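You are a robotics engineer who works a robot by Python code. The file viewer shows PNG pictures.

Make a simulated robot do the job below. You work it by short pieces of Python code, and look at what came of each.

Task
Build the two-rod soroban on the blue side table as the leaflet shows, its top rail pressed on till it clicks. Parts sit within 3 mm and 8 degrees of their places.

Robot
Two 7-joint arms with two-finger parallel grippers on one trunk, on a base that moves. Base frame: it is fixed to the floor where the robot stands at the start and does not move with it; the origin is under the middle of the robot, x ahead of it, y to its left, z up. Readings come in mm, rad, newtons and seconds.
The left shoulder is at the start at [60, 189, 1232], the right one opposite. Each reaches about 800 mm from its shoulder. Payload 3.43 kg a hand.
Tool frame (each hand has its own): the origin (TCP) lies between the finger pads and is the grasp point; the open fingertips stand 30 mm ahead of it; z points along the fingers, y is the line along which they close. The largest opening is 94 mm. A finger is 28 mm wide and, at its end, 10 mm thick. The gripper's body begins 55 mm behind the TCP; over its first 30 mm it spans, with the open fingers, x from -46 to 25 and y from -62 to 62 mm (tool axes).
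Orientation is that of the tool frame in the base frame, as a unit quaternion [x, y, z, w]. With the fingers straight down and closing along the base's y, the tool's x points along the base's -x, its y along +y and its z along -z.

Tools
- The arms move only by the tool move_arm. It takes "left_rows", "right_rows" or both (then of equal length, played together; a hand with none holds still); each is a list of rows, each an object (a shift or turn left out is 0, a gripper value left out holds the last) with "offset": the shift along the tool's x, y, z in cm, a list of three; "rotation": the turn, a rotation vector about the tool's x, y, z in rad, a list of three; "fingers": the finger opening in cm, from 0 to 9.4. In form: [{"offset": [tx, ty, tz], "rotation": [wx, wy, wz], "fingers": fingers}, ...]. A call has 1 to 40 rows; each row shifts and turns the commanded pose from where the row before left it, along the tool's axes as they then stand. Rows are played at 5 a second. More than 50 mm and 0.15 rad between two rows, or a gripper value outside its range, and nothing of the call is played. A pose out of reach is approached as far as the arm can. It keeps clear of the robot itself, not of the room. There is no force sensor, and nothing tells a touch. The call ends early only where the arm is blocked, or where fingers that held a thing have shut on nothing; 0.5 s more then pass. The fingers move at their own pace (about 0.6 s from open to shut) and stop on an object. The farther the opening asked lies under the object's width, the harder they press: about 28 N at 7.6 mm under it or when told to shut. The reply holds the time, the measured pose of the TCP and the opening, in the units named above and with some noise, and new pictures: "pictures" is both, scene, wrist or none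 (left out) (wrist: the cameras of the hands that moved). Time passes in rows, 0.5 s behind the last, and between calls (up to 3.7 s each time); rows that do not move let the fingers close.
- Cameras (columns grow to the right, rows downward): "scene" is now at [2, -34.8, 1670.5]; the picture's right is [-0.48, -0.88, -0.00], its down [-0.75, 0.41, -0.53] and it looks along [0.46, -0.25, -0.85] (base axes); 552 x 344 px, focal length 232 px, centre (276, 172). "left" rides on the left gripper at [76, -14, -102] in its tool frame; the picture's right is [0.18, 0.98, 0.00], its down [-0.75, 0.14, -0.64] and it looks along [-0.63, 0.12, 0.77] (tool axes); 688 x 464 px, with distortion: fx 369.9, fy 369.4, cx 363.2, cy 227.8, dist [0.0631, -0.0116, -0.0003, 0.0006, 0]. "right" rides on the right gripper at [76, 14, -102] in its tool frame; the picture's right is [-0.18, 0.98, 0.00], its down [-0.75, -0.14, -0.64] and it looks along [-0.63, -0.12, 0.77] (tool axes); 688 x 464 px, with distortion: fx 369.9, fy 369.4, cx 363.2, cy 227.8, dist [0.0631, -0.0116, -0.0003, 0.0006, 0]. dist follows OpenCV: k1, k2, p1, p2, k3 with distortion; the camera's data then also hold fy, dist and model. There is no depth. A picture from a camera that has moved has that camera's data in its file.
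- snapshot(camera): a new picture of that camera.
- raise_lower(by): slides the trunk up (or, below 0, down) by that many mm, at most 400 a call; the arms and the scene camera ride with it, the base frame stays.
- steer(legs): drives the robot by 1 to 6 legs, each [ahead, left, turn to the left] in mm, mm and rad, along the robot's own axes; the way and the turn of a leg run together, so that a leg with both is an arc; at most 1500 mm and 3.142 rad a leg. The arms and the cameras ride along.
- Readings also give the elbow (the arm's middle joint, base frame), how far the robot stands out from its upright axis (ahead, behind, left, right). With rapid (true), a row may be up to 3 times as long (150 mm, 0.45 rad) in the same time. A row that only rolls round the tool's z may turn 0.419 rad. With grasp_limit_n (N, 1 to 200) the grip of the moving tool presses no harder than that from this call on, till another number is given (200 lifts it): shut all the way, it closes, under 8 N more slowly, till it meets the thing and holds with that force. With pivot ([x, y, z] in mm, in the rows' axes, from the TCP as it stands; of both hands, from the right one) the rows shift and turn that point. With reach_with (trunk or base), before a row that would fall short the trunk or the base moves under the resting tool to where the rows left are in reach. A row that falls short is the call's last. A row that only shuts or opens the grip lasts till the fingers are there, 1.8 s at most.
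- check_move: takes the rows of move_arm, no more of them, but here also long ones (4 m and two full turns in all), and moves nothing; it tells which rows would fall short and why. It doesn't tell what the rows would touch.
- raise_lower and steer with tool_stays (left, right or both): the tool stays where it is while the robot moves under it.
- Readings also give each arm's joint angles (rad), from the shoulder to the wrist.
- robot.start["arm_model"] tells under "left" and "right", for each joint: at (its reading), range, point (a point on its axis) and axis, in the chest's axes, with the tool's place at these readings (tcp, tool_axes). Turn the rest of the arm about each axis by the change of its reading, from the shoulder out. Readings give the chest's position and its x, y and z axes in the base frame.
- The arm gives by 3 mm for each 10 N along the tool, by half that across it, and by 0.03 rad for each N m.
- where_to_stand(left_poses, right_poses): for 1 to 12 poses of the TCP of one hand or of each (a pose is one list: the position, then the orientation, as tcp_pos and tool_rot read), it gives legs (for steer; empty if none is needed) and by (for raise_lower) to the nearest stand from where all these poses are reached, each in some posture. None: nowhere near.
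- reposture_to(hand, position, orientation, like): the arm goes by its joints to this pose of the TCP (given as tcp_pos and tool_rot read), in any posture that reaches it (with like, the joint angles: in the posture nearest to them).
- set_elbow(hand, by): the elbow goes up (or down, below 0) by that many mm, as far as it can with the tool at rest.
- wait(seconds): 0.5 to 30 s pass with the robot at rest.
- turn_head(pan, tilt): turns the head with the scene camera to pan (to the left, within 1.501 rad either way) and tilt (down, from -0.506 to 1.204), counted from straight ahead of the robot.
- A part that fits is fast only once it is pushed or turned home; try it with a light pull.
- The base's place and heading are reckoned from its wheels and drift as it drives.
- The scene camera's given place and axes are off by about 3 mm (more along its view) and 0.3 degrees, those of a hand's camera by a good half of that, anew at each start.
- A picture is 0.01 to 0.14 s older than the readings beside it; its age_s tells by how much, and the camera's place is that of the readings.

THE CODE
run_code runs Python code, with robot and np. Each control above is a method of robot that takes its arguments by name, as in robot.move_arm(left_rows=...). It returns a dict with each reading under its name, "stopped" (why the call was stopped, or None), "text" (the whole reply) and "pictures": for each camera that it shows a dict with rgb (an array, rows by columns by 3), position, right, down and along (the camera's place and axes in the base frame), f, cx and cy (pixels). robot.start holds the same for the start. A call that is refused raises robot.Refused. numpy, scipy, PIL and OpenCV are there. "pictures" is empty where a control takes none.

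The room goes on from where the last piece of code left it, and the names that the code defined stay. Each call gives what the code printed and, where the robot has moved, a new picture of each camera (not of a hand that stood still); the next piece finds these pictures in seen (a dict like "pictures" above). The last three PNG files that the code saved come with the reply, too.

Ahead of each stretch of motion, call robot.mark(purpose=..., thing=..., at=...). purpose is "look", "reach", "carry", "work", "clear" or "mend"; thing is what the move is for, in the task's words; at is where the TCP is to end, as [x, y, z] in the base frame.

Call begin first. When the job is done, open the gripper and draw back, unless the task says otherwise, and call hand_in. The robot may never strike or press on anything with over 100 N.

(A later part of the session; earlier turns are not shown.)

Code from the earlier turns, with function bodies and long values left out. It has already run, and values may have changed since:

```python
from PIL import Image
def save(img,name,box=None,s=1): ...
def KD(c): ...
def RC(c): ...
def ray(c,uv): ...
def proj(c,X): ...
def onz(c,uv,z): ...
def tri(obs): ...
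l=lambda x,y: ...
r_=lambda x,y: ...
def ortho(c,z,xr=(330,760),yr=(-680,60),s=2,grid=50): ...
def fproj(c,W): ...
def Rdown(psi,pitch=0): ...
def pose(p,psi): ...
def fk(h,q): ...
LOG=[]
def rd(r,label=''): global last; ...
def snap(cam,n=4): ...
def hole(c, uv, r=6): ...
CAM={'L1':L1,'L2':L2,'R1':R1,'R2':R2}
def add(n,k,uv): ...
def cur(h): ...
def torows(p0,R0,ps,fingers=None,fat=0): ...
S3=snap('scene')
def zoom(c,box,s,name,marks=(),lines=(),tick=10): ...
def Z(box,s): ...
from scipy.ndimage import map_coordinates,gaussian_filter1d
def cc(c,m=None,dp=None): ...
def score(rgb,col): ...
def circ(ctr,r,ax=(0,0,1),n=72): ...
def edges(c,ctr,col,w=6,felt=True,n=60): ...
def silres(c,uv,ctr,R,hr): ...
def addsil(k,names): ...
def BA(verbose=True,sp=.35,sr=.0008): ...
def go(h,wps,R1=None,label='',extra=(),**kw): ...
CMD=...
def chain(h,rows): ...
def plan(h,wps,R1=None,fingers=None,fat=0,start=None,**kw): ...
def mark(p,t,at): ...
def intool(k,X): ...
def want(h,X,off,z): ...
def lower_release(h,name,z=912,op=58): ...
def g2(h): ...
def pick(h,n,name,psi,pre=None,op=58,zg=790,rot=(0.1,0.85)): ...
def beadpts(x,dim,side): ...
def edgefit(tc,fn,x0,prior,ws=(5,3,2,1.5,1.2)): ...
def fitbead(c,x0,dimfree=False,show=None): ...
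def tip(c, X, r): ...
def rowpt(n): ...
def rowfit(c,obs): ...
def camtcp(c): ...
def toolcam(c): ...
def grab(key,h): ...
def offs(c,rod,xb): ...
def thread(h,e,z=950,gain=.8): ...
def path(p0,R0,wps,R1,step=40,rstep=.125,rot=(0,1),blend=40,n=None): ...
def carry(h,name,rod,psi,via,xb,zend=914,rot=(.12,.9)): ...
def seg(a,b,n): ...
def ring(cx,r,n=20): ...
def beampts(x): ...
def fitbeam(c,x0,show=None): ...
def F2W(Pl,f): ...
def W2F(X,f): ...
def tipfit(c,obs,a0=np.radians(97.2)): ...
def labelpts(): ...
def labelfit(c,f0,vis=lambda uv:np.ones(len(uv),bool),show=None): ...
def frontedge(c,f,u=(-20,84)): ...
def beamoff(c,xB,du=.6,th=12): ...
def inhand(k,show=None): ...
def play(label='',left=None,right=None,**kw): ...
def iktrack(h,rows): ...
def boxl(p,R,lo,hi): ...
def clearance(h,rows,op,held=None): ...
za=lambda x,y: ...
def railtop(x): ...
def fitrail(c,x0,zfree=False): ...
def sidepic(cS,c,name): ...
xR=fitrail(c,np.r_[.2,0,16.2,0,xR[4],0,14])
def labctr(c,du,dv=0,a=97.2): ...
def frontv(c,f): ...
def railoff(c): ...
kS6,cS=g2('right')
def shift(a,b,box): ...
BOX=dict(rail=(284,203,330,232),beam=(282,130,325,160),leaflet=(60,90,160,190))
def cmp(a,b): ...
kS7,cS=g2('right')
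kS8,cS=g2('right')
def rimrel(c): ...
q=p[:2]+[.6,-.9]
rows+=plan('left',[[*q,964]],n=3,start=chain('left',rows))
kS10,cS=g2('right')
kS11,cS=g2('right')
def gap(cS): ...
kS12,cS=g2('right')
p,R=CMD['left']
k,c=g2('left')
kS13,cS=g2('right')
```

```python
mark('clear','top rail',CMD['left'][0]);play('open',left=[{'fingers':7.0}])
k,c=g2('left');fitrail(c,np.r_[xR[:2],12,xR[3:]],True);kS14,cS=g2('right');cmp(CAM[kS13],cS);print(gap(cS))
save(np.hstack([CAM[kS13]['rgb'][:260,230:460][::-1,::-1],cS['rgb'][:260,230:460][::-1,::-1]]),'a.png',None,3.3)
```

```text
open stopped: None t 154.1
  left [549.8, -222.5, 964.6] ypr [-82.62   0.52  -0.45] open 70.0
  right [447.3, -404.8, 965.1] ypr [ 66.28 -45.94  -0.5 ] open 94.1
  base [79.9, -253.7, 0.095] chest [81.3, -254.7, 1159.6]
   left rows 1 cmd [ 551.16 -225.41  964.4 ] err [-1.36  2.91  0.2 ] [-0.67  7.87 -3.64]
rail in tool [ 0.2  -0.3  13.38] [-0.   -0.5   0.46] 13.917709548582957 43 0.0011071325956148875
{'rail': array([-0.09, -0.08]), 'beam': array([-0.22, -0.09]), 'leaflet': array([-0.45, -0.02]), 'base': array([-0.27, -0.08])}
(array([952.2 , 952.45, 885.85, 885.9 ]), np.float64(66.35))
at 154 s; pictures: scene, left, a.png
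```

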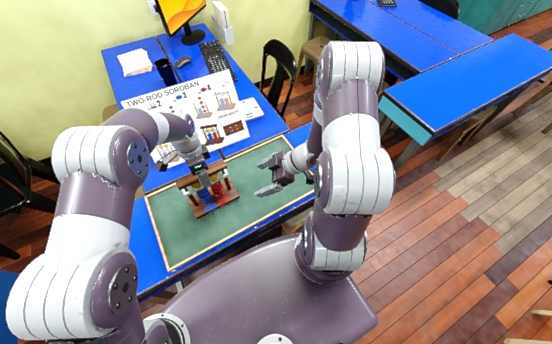

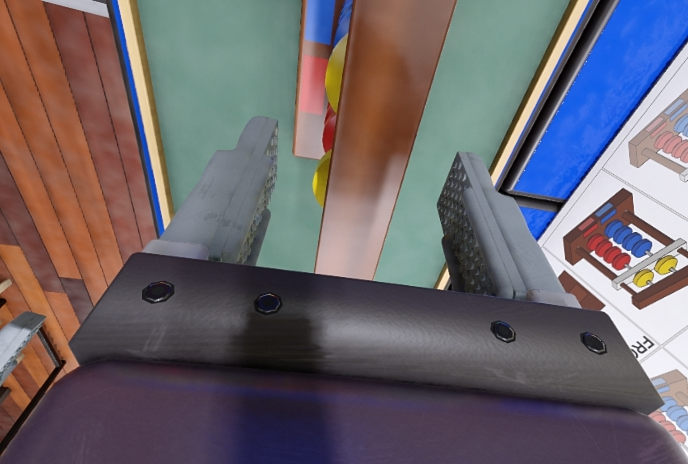

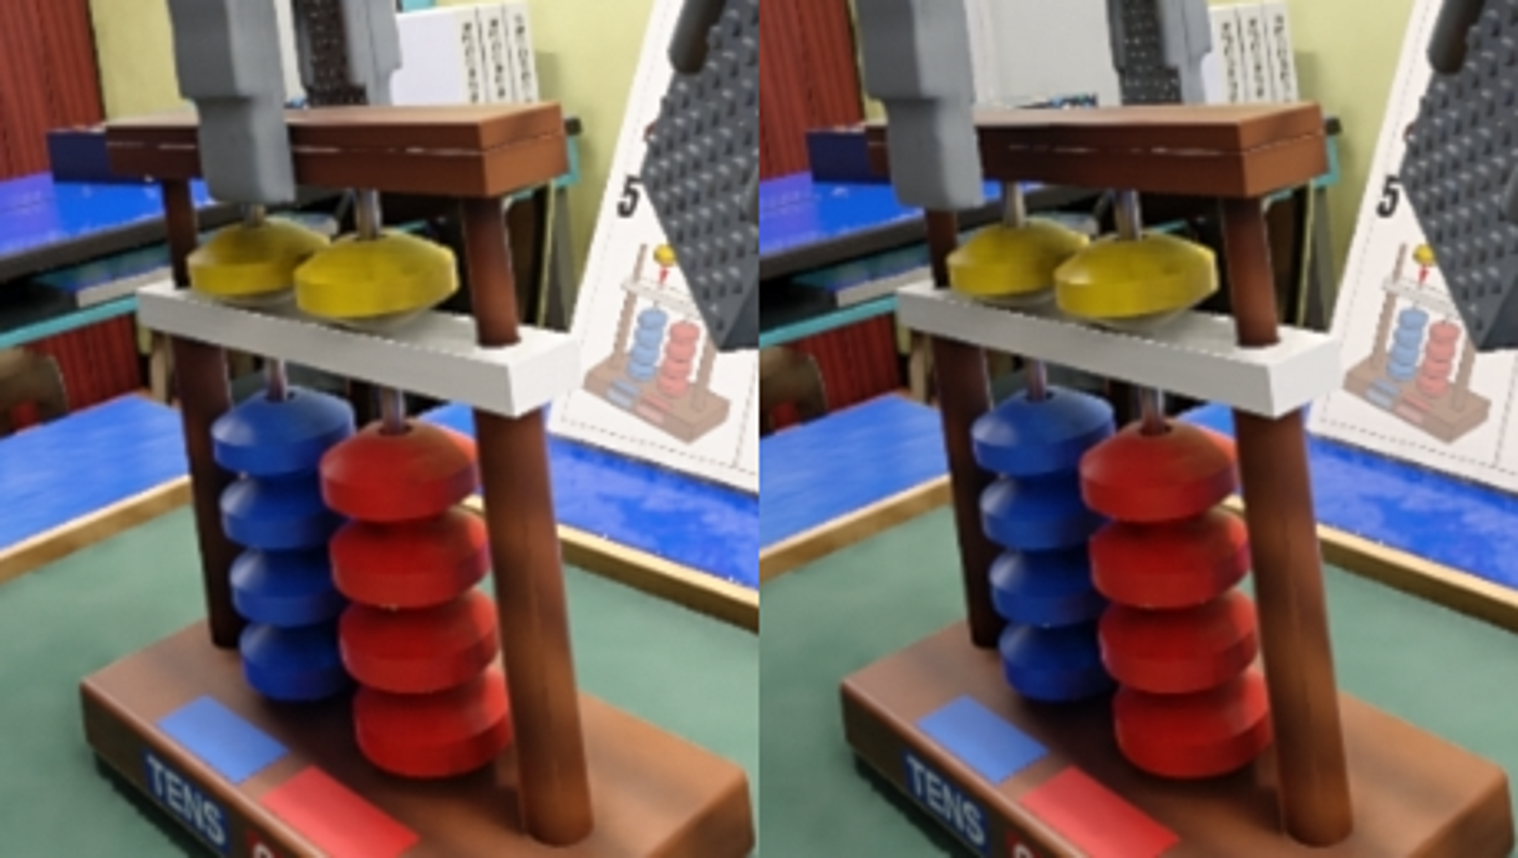

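```python
Lk=[kk for kk in CAM if kk[0]=='L'][-7:]
for kk in Lk: print(kk,end=' ');railoff(CAM[kk])
a_,b_=CAM[Lk[-2]],CAM[Lk[-1]]
for n,bx in dict(label=(298,30,326,112),leaflet=(570,190,670,280),floor=(30,90,110,200),rim=(110,20,170,110)).items(): print(n,shift(a_,b_,bx))
Image.fromarray(np.hstack([zoom(a_,(280,0,470,280),3.5,None),zoom(b_,(280,0,470,280),3.5,None)])).save('a.png')
for lab,r in LOG[-6:]: print(lab,r['left_joint angles'],r['chest position'],r['chest axes'][2])
```

```text
L80 rail [ 548.44 -223.58  936.63] yaw 97.39 slope -0.02 frame [ 548.82 -223.41] 0.04 off [0.38 0.18]
L82 rail [ 550.31 -223.73  942.26] yaw 97.32 slope -0.02 frame [ 550.53 -224.05] -0.24 off [ 0.22 -0.33]
L84 rail [ 548.7  -223.77  948.43] yaw 97.38 slope -0.0 frame [ 549.65 -225.3 ] -0.31 off [ 0.96 -1.53]
L87 rail [ 549.37 -224.45  930.92] yaw 97.38 slope -0.14 frame [ 549.64 -224.01] -0.17 off [0.28 0.44]
L89 rail [ 549.56 -224.39  931.01] yaw 97.37 slope -0.15 frame [ 549.65 -223.94] -0.18 off [0.1  0.44]
L91 rail [ 549.39 -224.67  930.76] yaw 97.2 slope -0.08 frame [ 549.45 -223.87] -0.0 off [0.05 0.8 ]
L93 rail [ 549.09 -222.91  932.98] yaw 97.13 slope 0.22 frame [ 549.56 -222.97] 0.01 off [ 0.47 -0.07]
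label [1.57 2.05]
leaflet [0.43 1.29]
floor [5.11 2.55]
rim [5.05 2.5 ]
again [-0.464, 0.536, 0.513, 1.272, -0.009, 0.826, -1.065] [81.3, -255.2, 1158.8] [0.0017, -0.0008, 1.0]
seat [-0.464, 0.562, 0.52, 1.262, -0.009, 0.801, -1.063] [80.7, -254.6, 1160.0] [0.0005, -0.0009, 1.0]
press [-0.464, 0.579, 0.522, 1.253, -0.009, 0.789, -1.065] [77.9, -253.7, 1158.9] [-0.0013, -0.0007, 1.0]
pull [-0.464, 0.564, 0.527, 1.265, -0.007, 0.785, -1.063] [81.4, -255.0, 1159.2] [0.0017, -0.0011, 1.0]
pull [-0.464, 0.562, 0.529, 1.269, -0.007, 0.782, -1.066] [81.7, -255.1, 1159.4] [0.0021, -0.0012, 1.0]
open [-0.464, 0.567, 0.522, 1.262, -0.009, 0.801, -1.068] [81.3, -254.7, 1159.6] [0.0017, -0.0009, 1.0]
at 154 s; pictures: a.png
```

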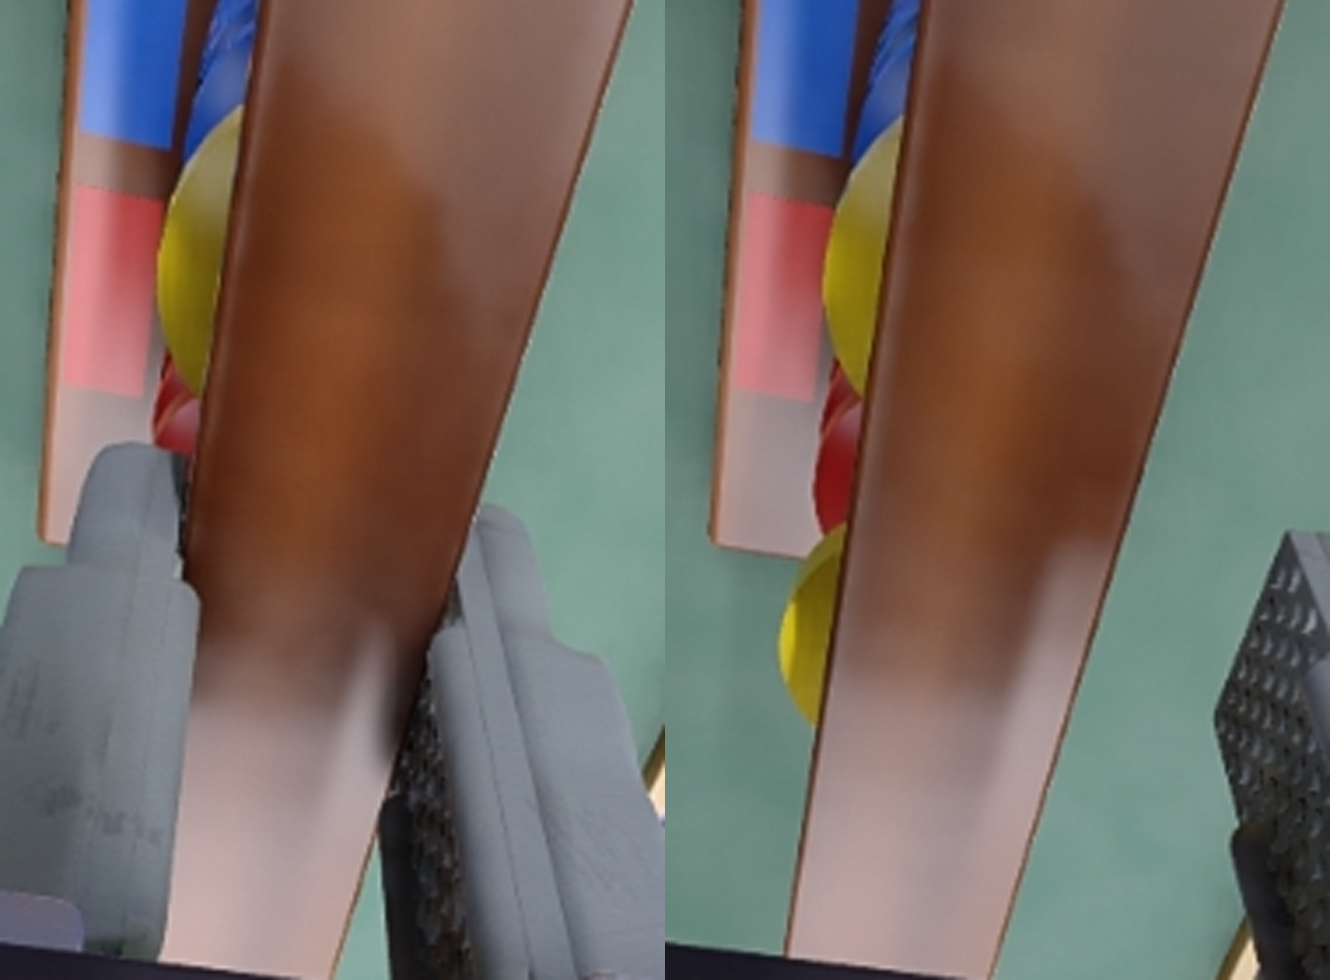

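```python
p,R=CMD['left'];mark('work','top rail',[p[0],p[1],972])
play('lightgrip',left=[{'fingers':0}],grasp_limit_n=3)
assert 26.5<last['left_opening']<29.5
play('slip',left=plan('left',[[p[0]+.2,p[1]-.5,972]],n=4))
k,c=g2('left');fitrail(c,np.r_[xR[:2],18,xR[3:]],True);kS15,cS=g2('right');cmp(CAM[kS14],cS);print(gap(cS))
save(np.hstack([CAM[kS13]['rgb'][:260,230:460][::-1,::-1],cS['rgb'][:260,230:460][::-1,::-1]]),'a.png',None,3.3)
```

```text
lightgrip stopped: None t 157.9
  left [549.5, -225.3, 966.1] ypr [-82.46   0.58  -0.21] open 27.9
  right [446.5, -406.5, 964.7] ypr [ 66.28 -45.94  -0.5 ] open 94.1
  base [79.9, -253.7, 0.095] chest [81.1, -254.6, 1160.2]
   left rows 1 cmd [ 551.16 -225.41  964.4 ] err [-1.66  0.11  1.7 ] [ 1.02  3.71 -0.83]
slip stopped: None t 159.0
  left [549.2, -224.7, 971.4] ypr [-82.46   0.66  -0.12] open 28.0
  right [446.6, -406.3, 964.8] ypr [ 66.28 -45.94  -0.5 ] open 94.1
  base [79.9, -253.7, 0.095] chest [81.5, -254.2, 1160.2]
   left rows 4 cmd [ 551.36 -225.91  972.  ] err [-2.16  1.21 -0.6 ] [ 2.52  2.4  -0.84]
rail in tool [ 0.2 -0.1 18.9] [-0.   -0.5   0.51] 13.917709545794867 44 0.0007996981555655897
{'rail': array([-0.2,  0.1]), 'beam': array([-0.24,  0.22]), 'leaflet': array([0.05, 0.04]), 'base': array([-0.07,  0.16])}
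(array([951.75, 951.55, 885.35, 885.25]), np.float64(66.4))
at 159 s; pictures: scene, left, a.png
```

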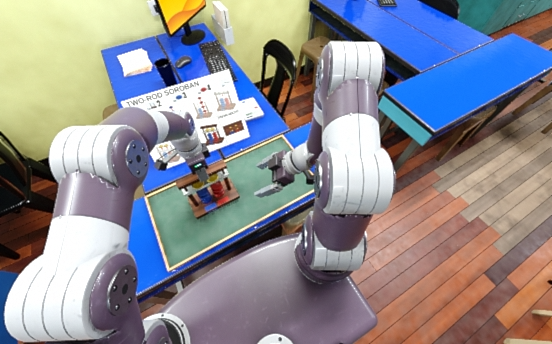

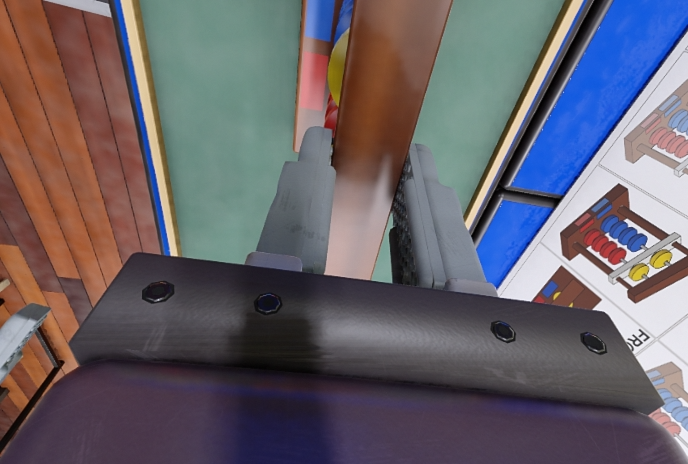

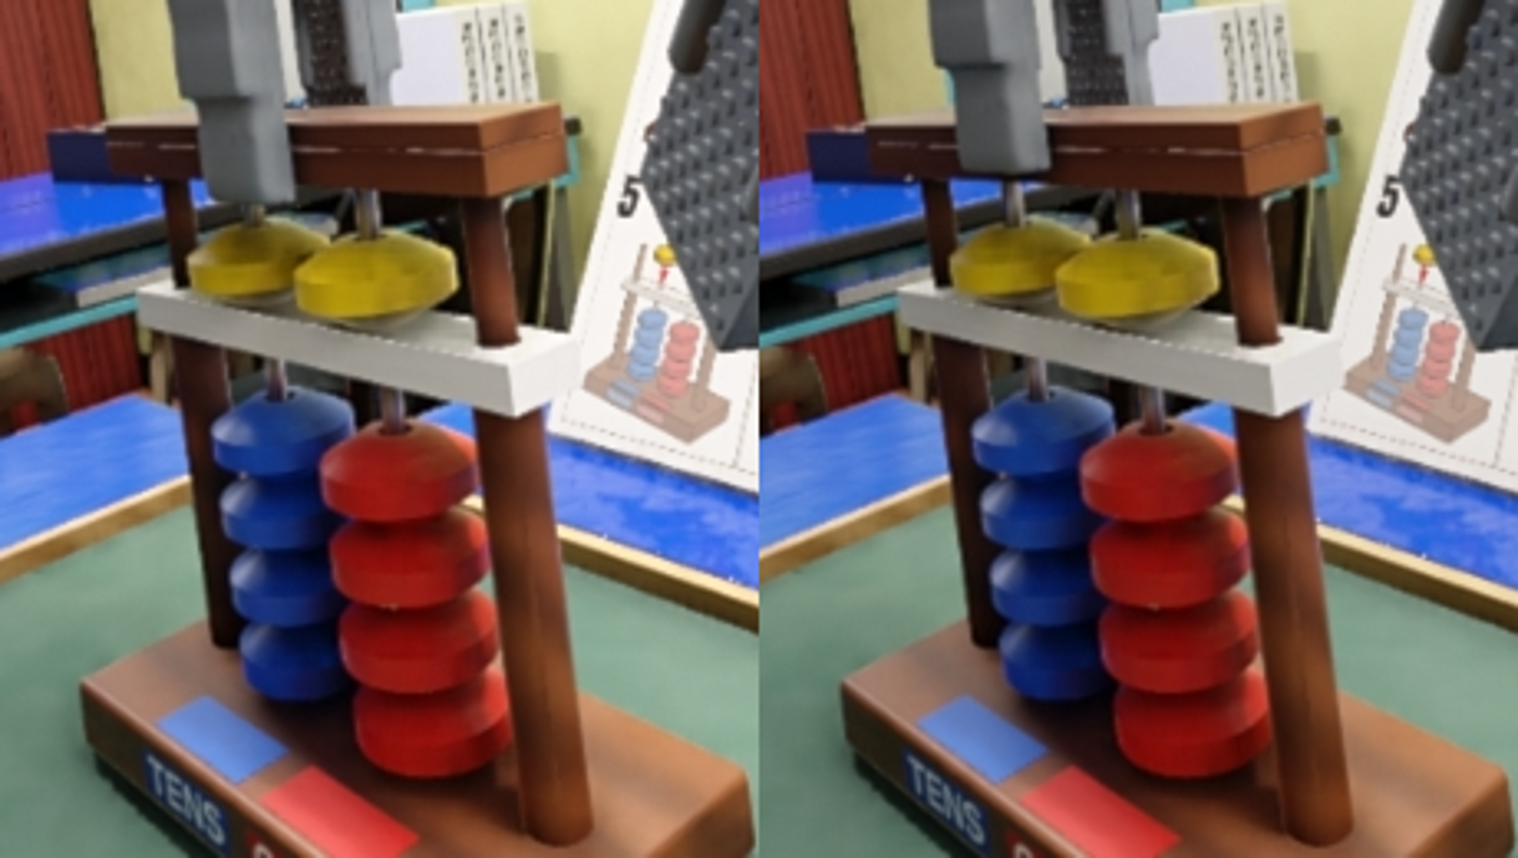

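```python
p,R=CMD['left'];tg=[450,-90,1040];mark('clear','top rail',tg)
rows=[{'fingers':9.4}]+plan('left',[[p[0],p[1],1025],tg],blend=25,step=40)
play('clear',left=rows,grasp_limit_n=200)
kS16,cS=g2('right');print(gap(cS));d=cc(cS);f=np.r_[549.8,-224,np.radians(97.3)]
lines=[fproj(d,circ(F2W([u,0,z_],f),21)) for u in(26,-26) for z_ in[778+15+22*i for i in range(4)]+[898+15]]
Image.fromarray(np.hstack([zoom(cS,(230,0,460,260),3.3,None)[::-1,::-1],zoom(cS,(230,0,460,260),3.3,None,lines=lines)[::-1,::-1]])).save('a.png')
save(np.hstack([S3['rgb'][60:280,110:330],snap('scene')['rgb'][60:280,110:330]]),'b.png',None,3.4)
```

```text
clear stopped: None t 161.8
  left [447.9, -86.8, 1042.2] ypr [-82.46   0.66  -0.12] open 94.2
  right [446.3, -405.1, 965.0] ypr [ 66.34 -45.74  -0.39] open 94.1
  base [79.9, -253.7, 0.095] chest [80.8, -253.3, 1158.8]
   left rows 10 cmd [ 450.  -90. 1040.] err [-2.1  3.2  2.2] [ 2.52  2.4  -0.84]
(array([951.75, 951.5 , 885.4 , 885.25]), np.float64(66.35))
at 162 s; pictures: scene, left, a.png, b.png
```

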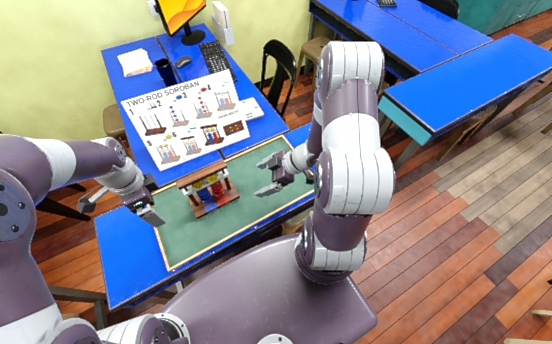

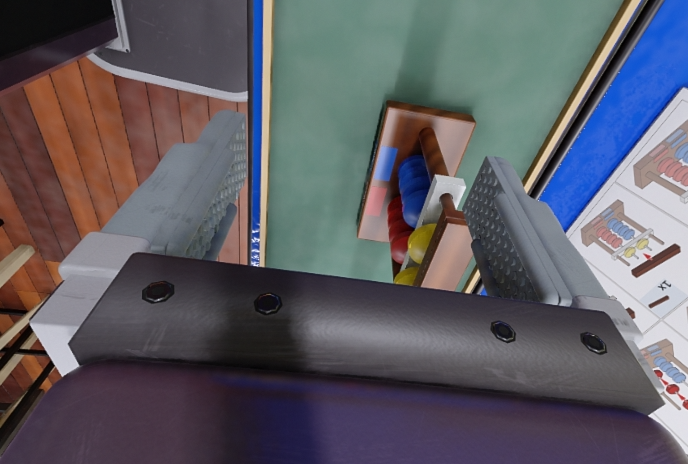

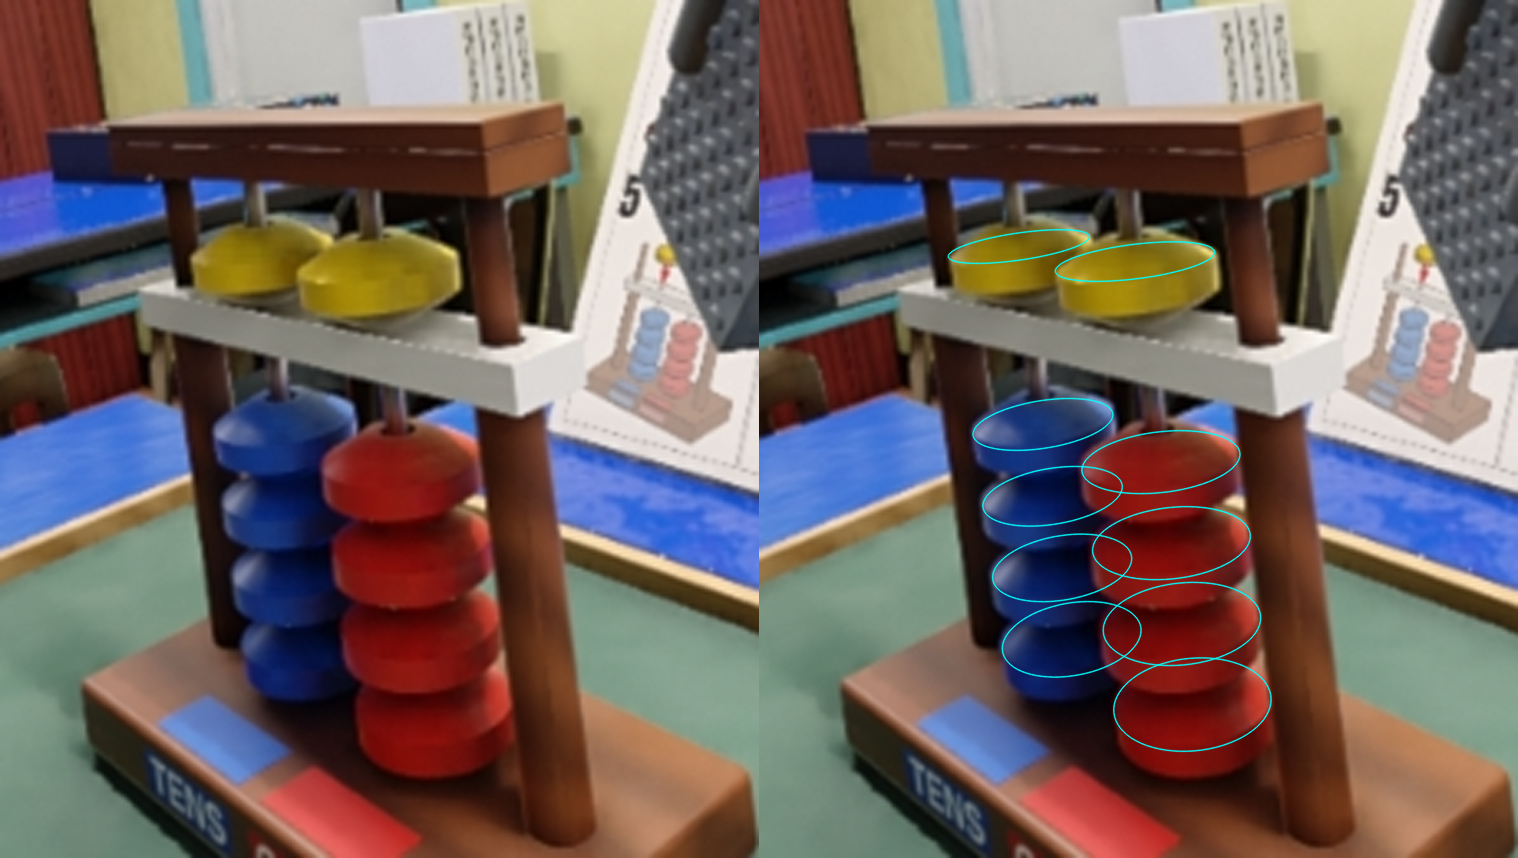

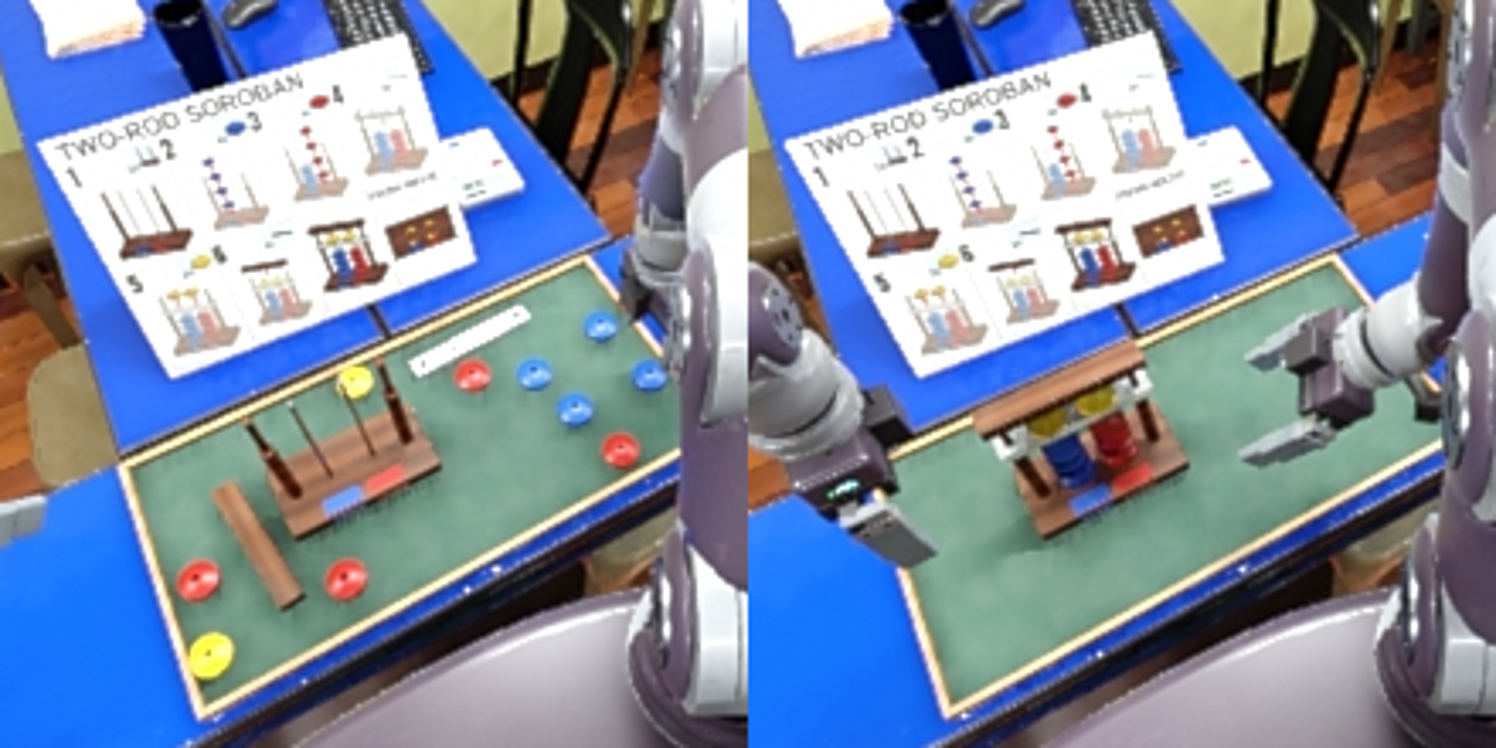

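Request:
hand_in()

```text
Handed in.
```

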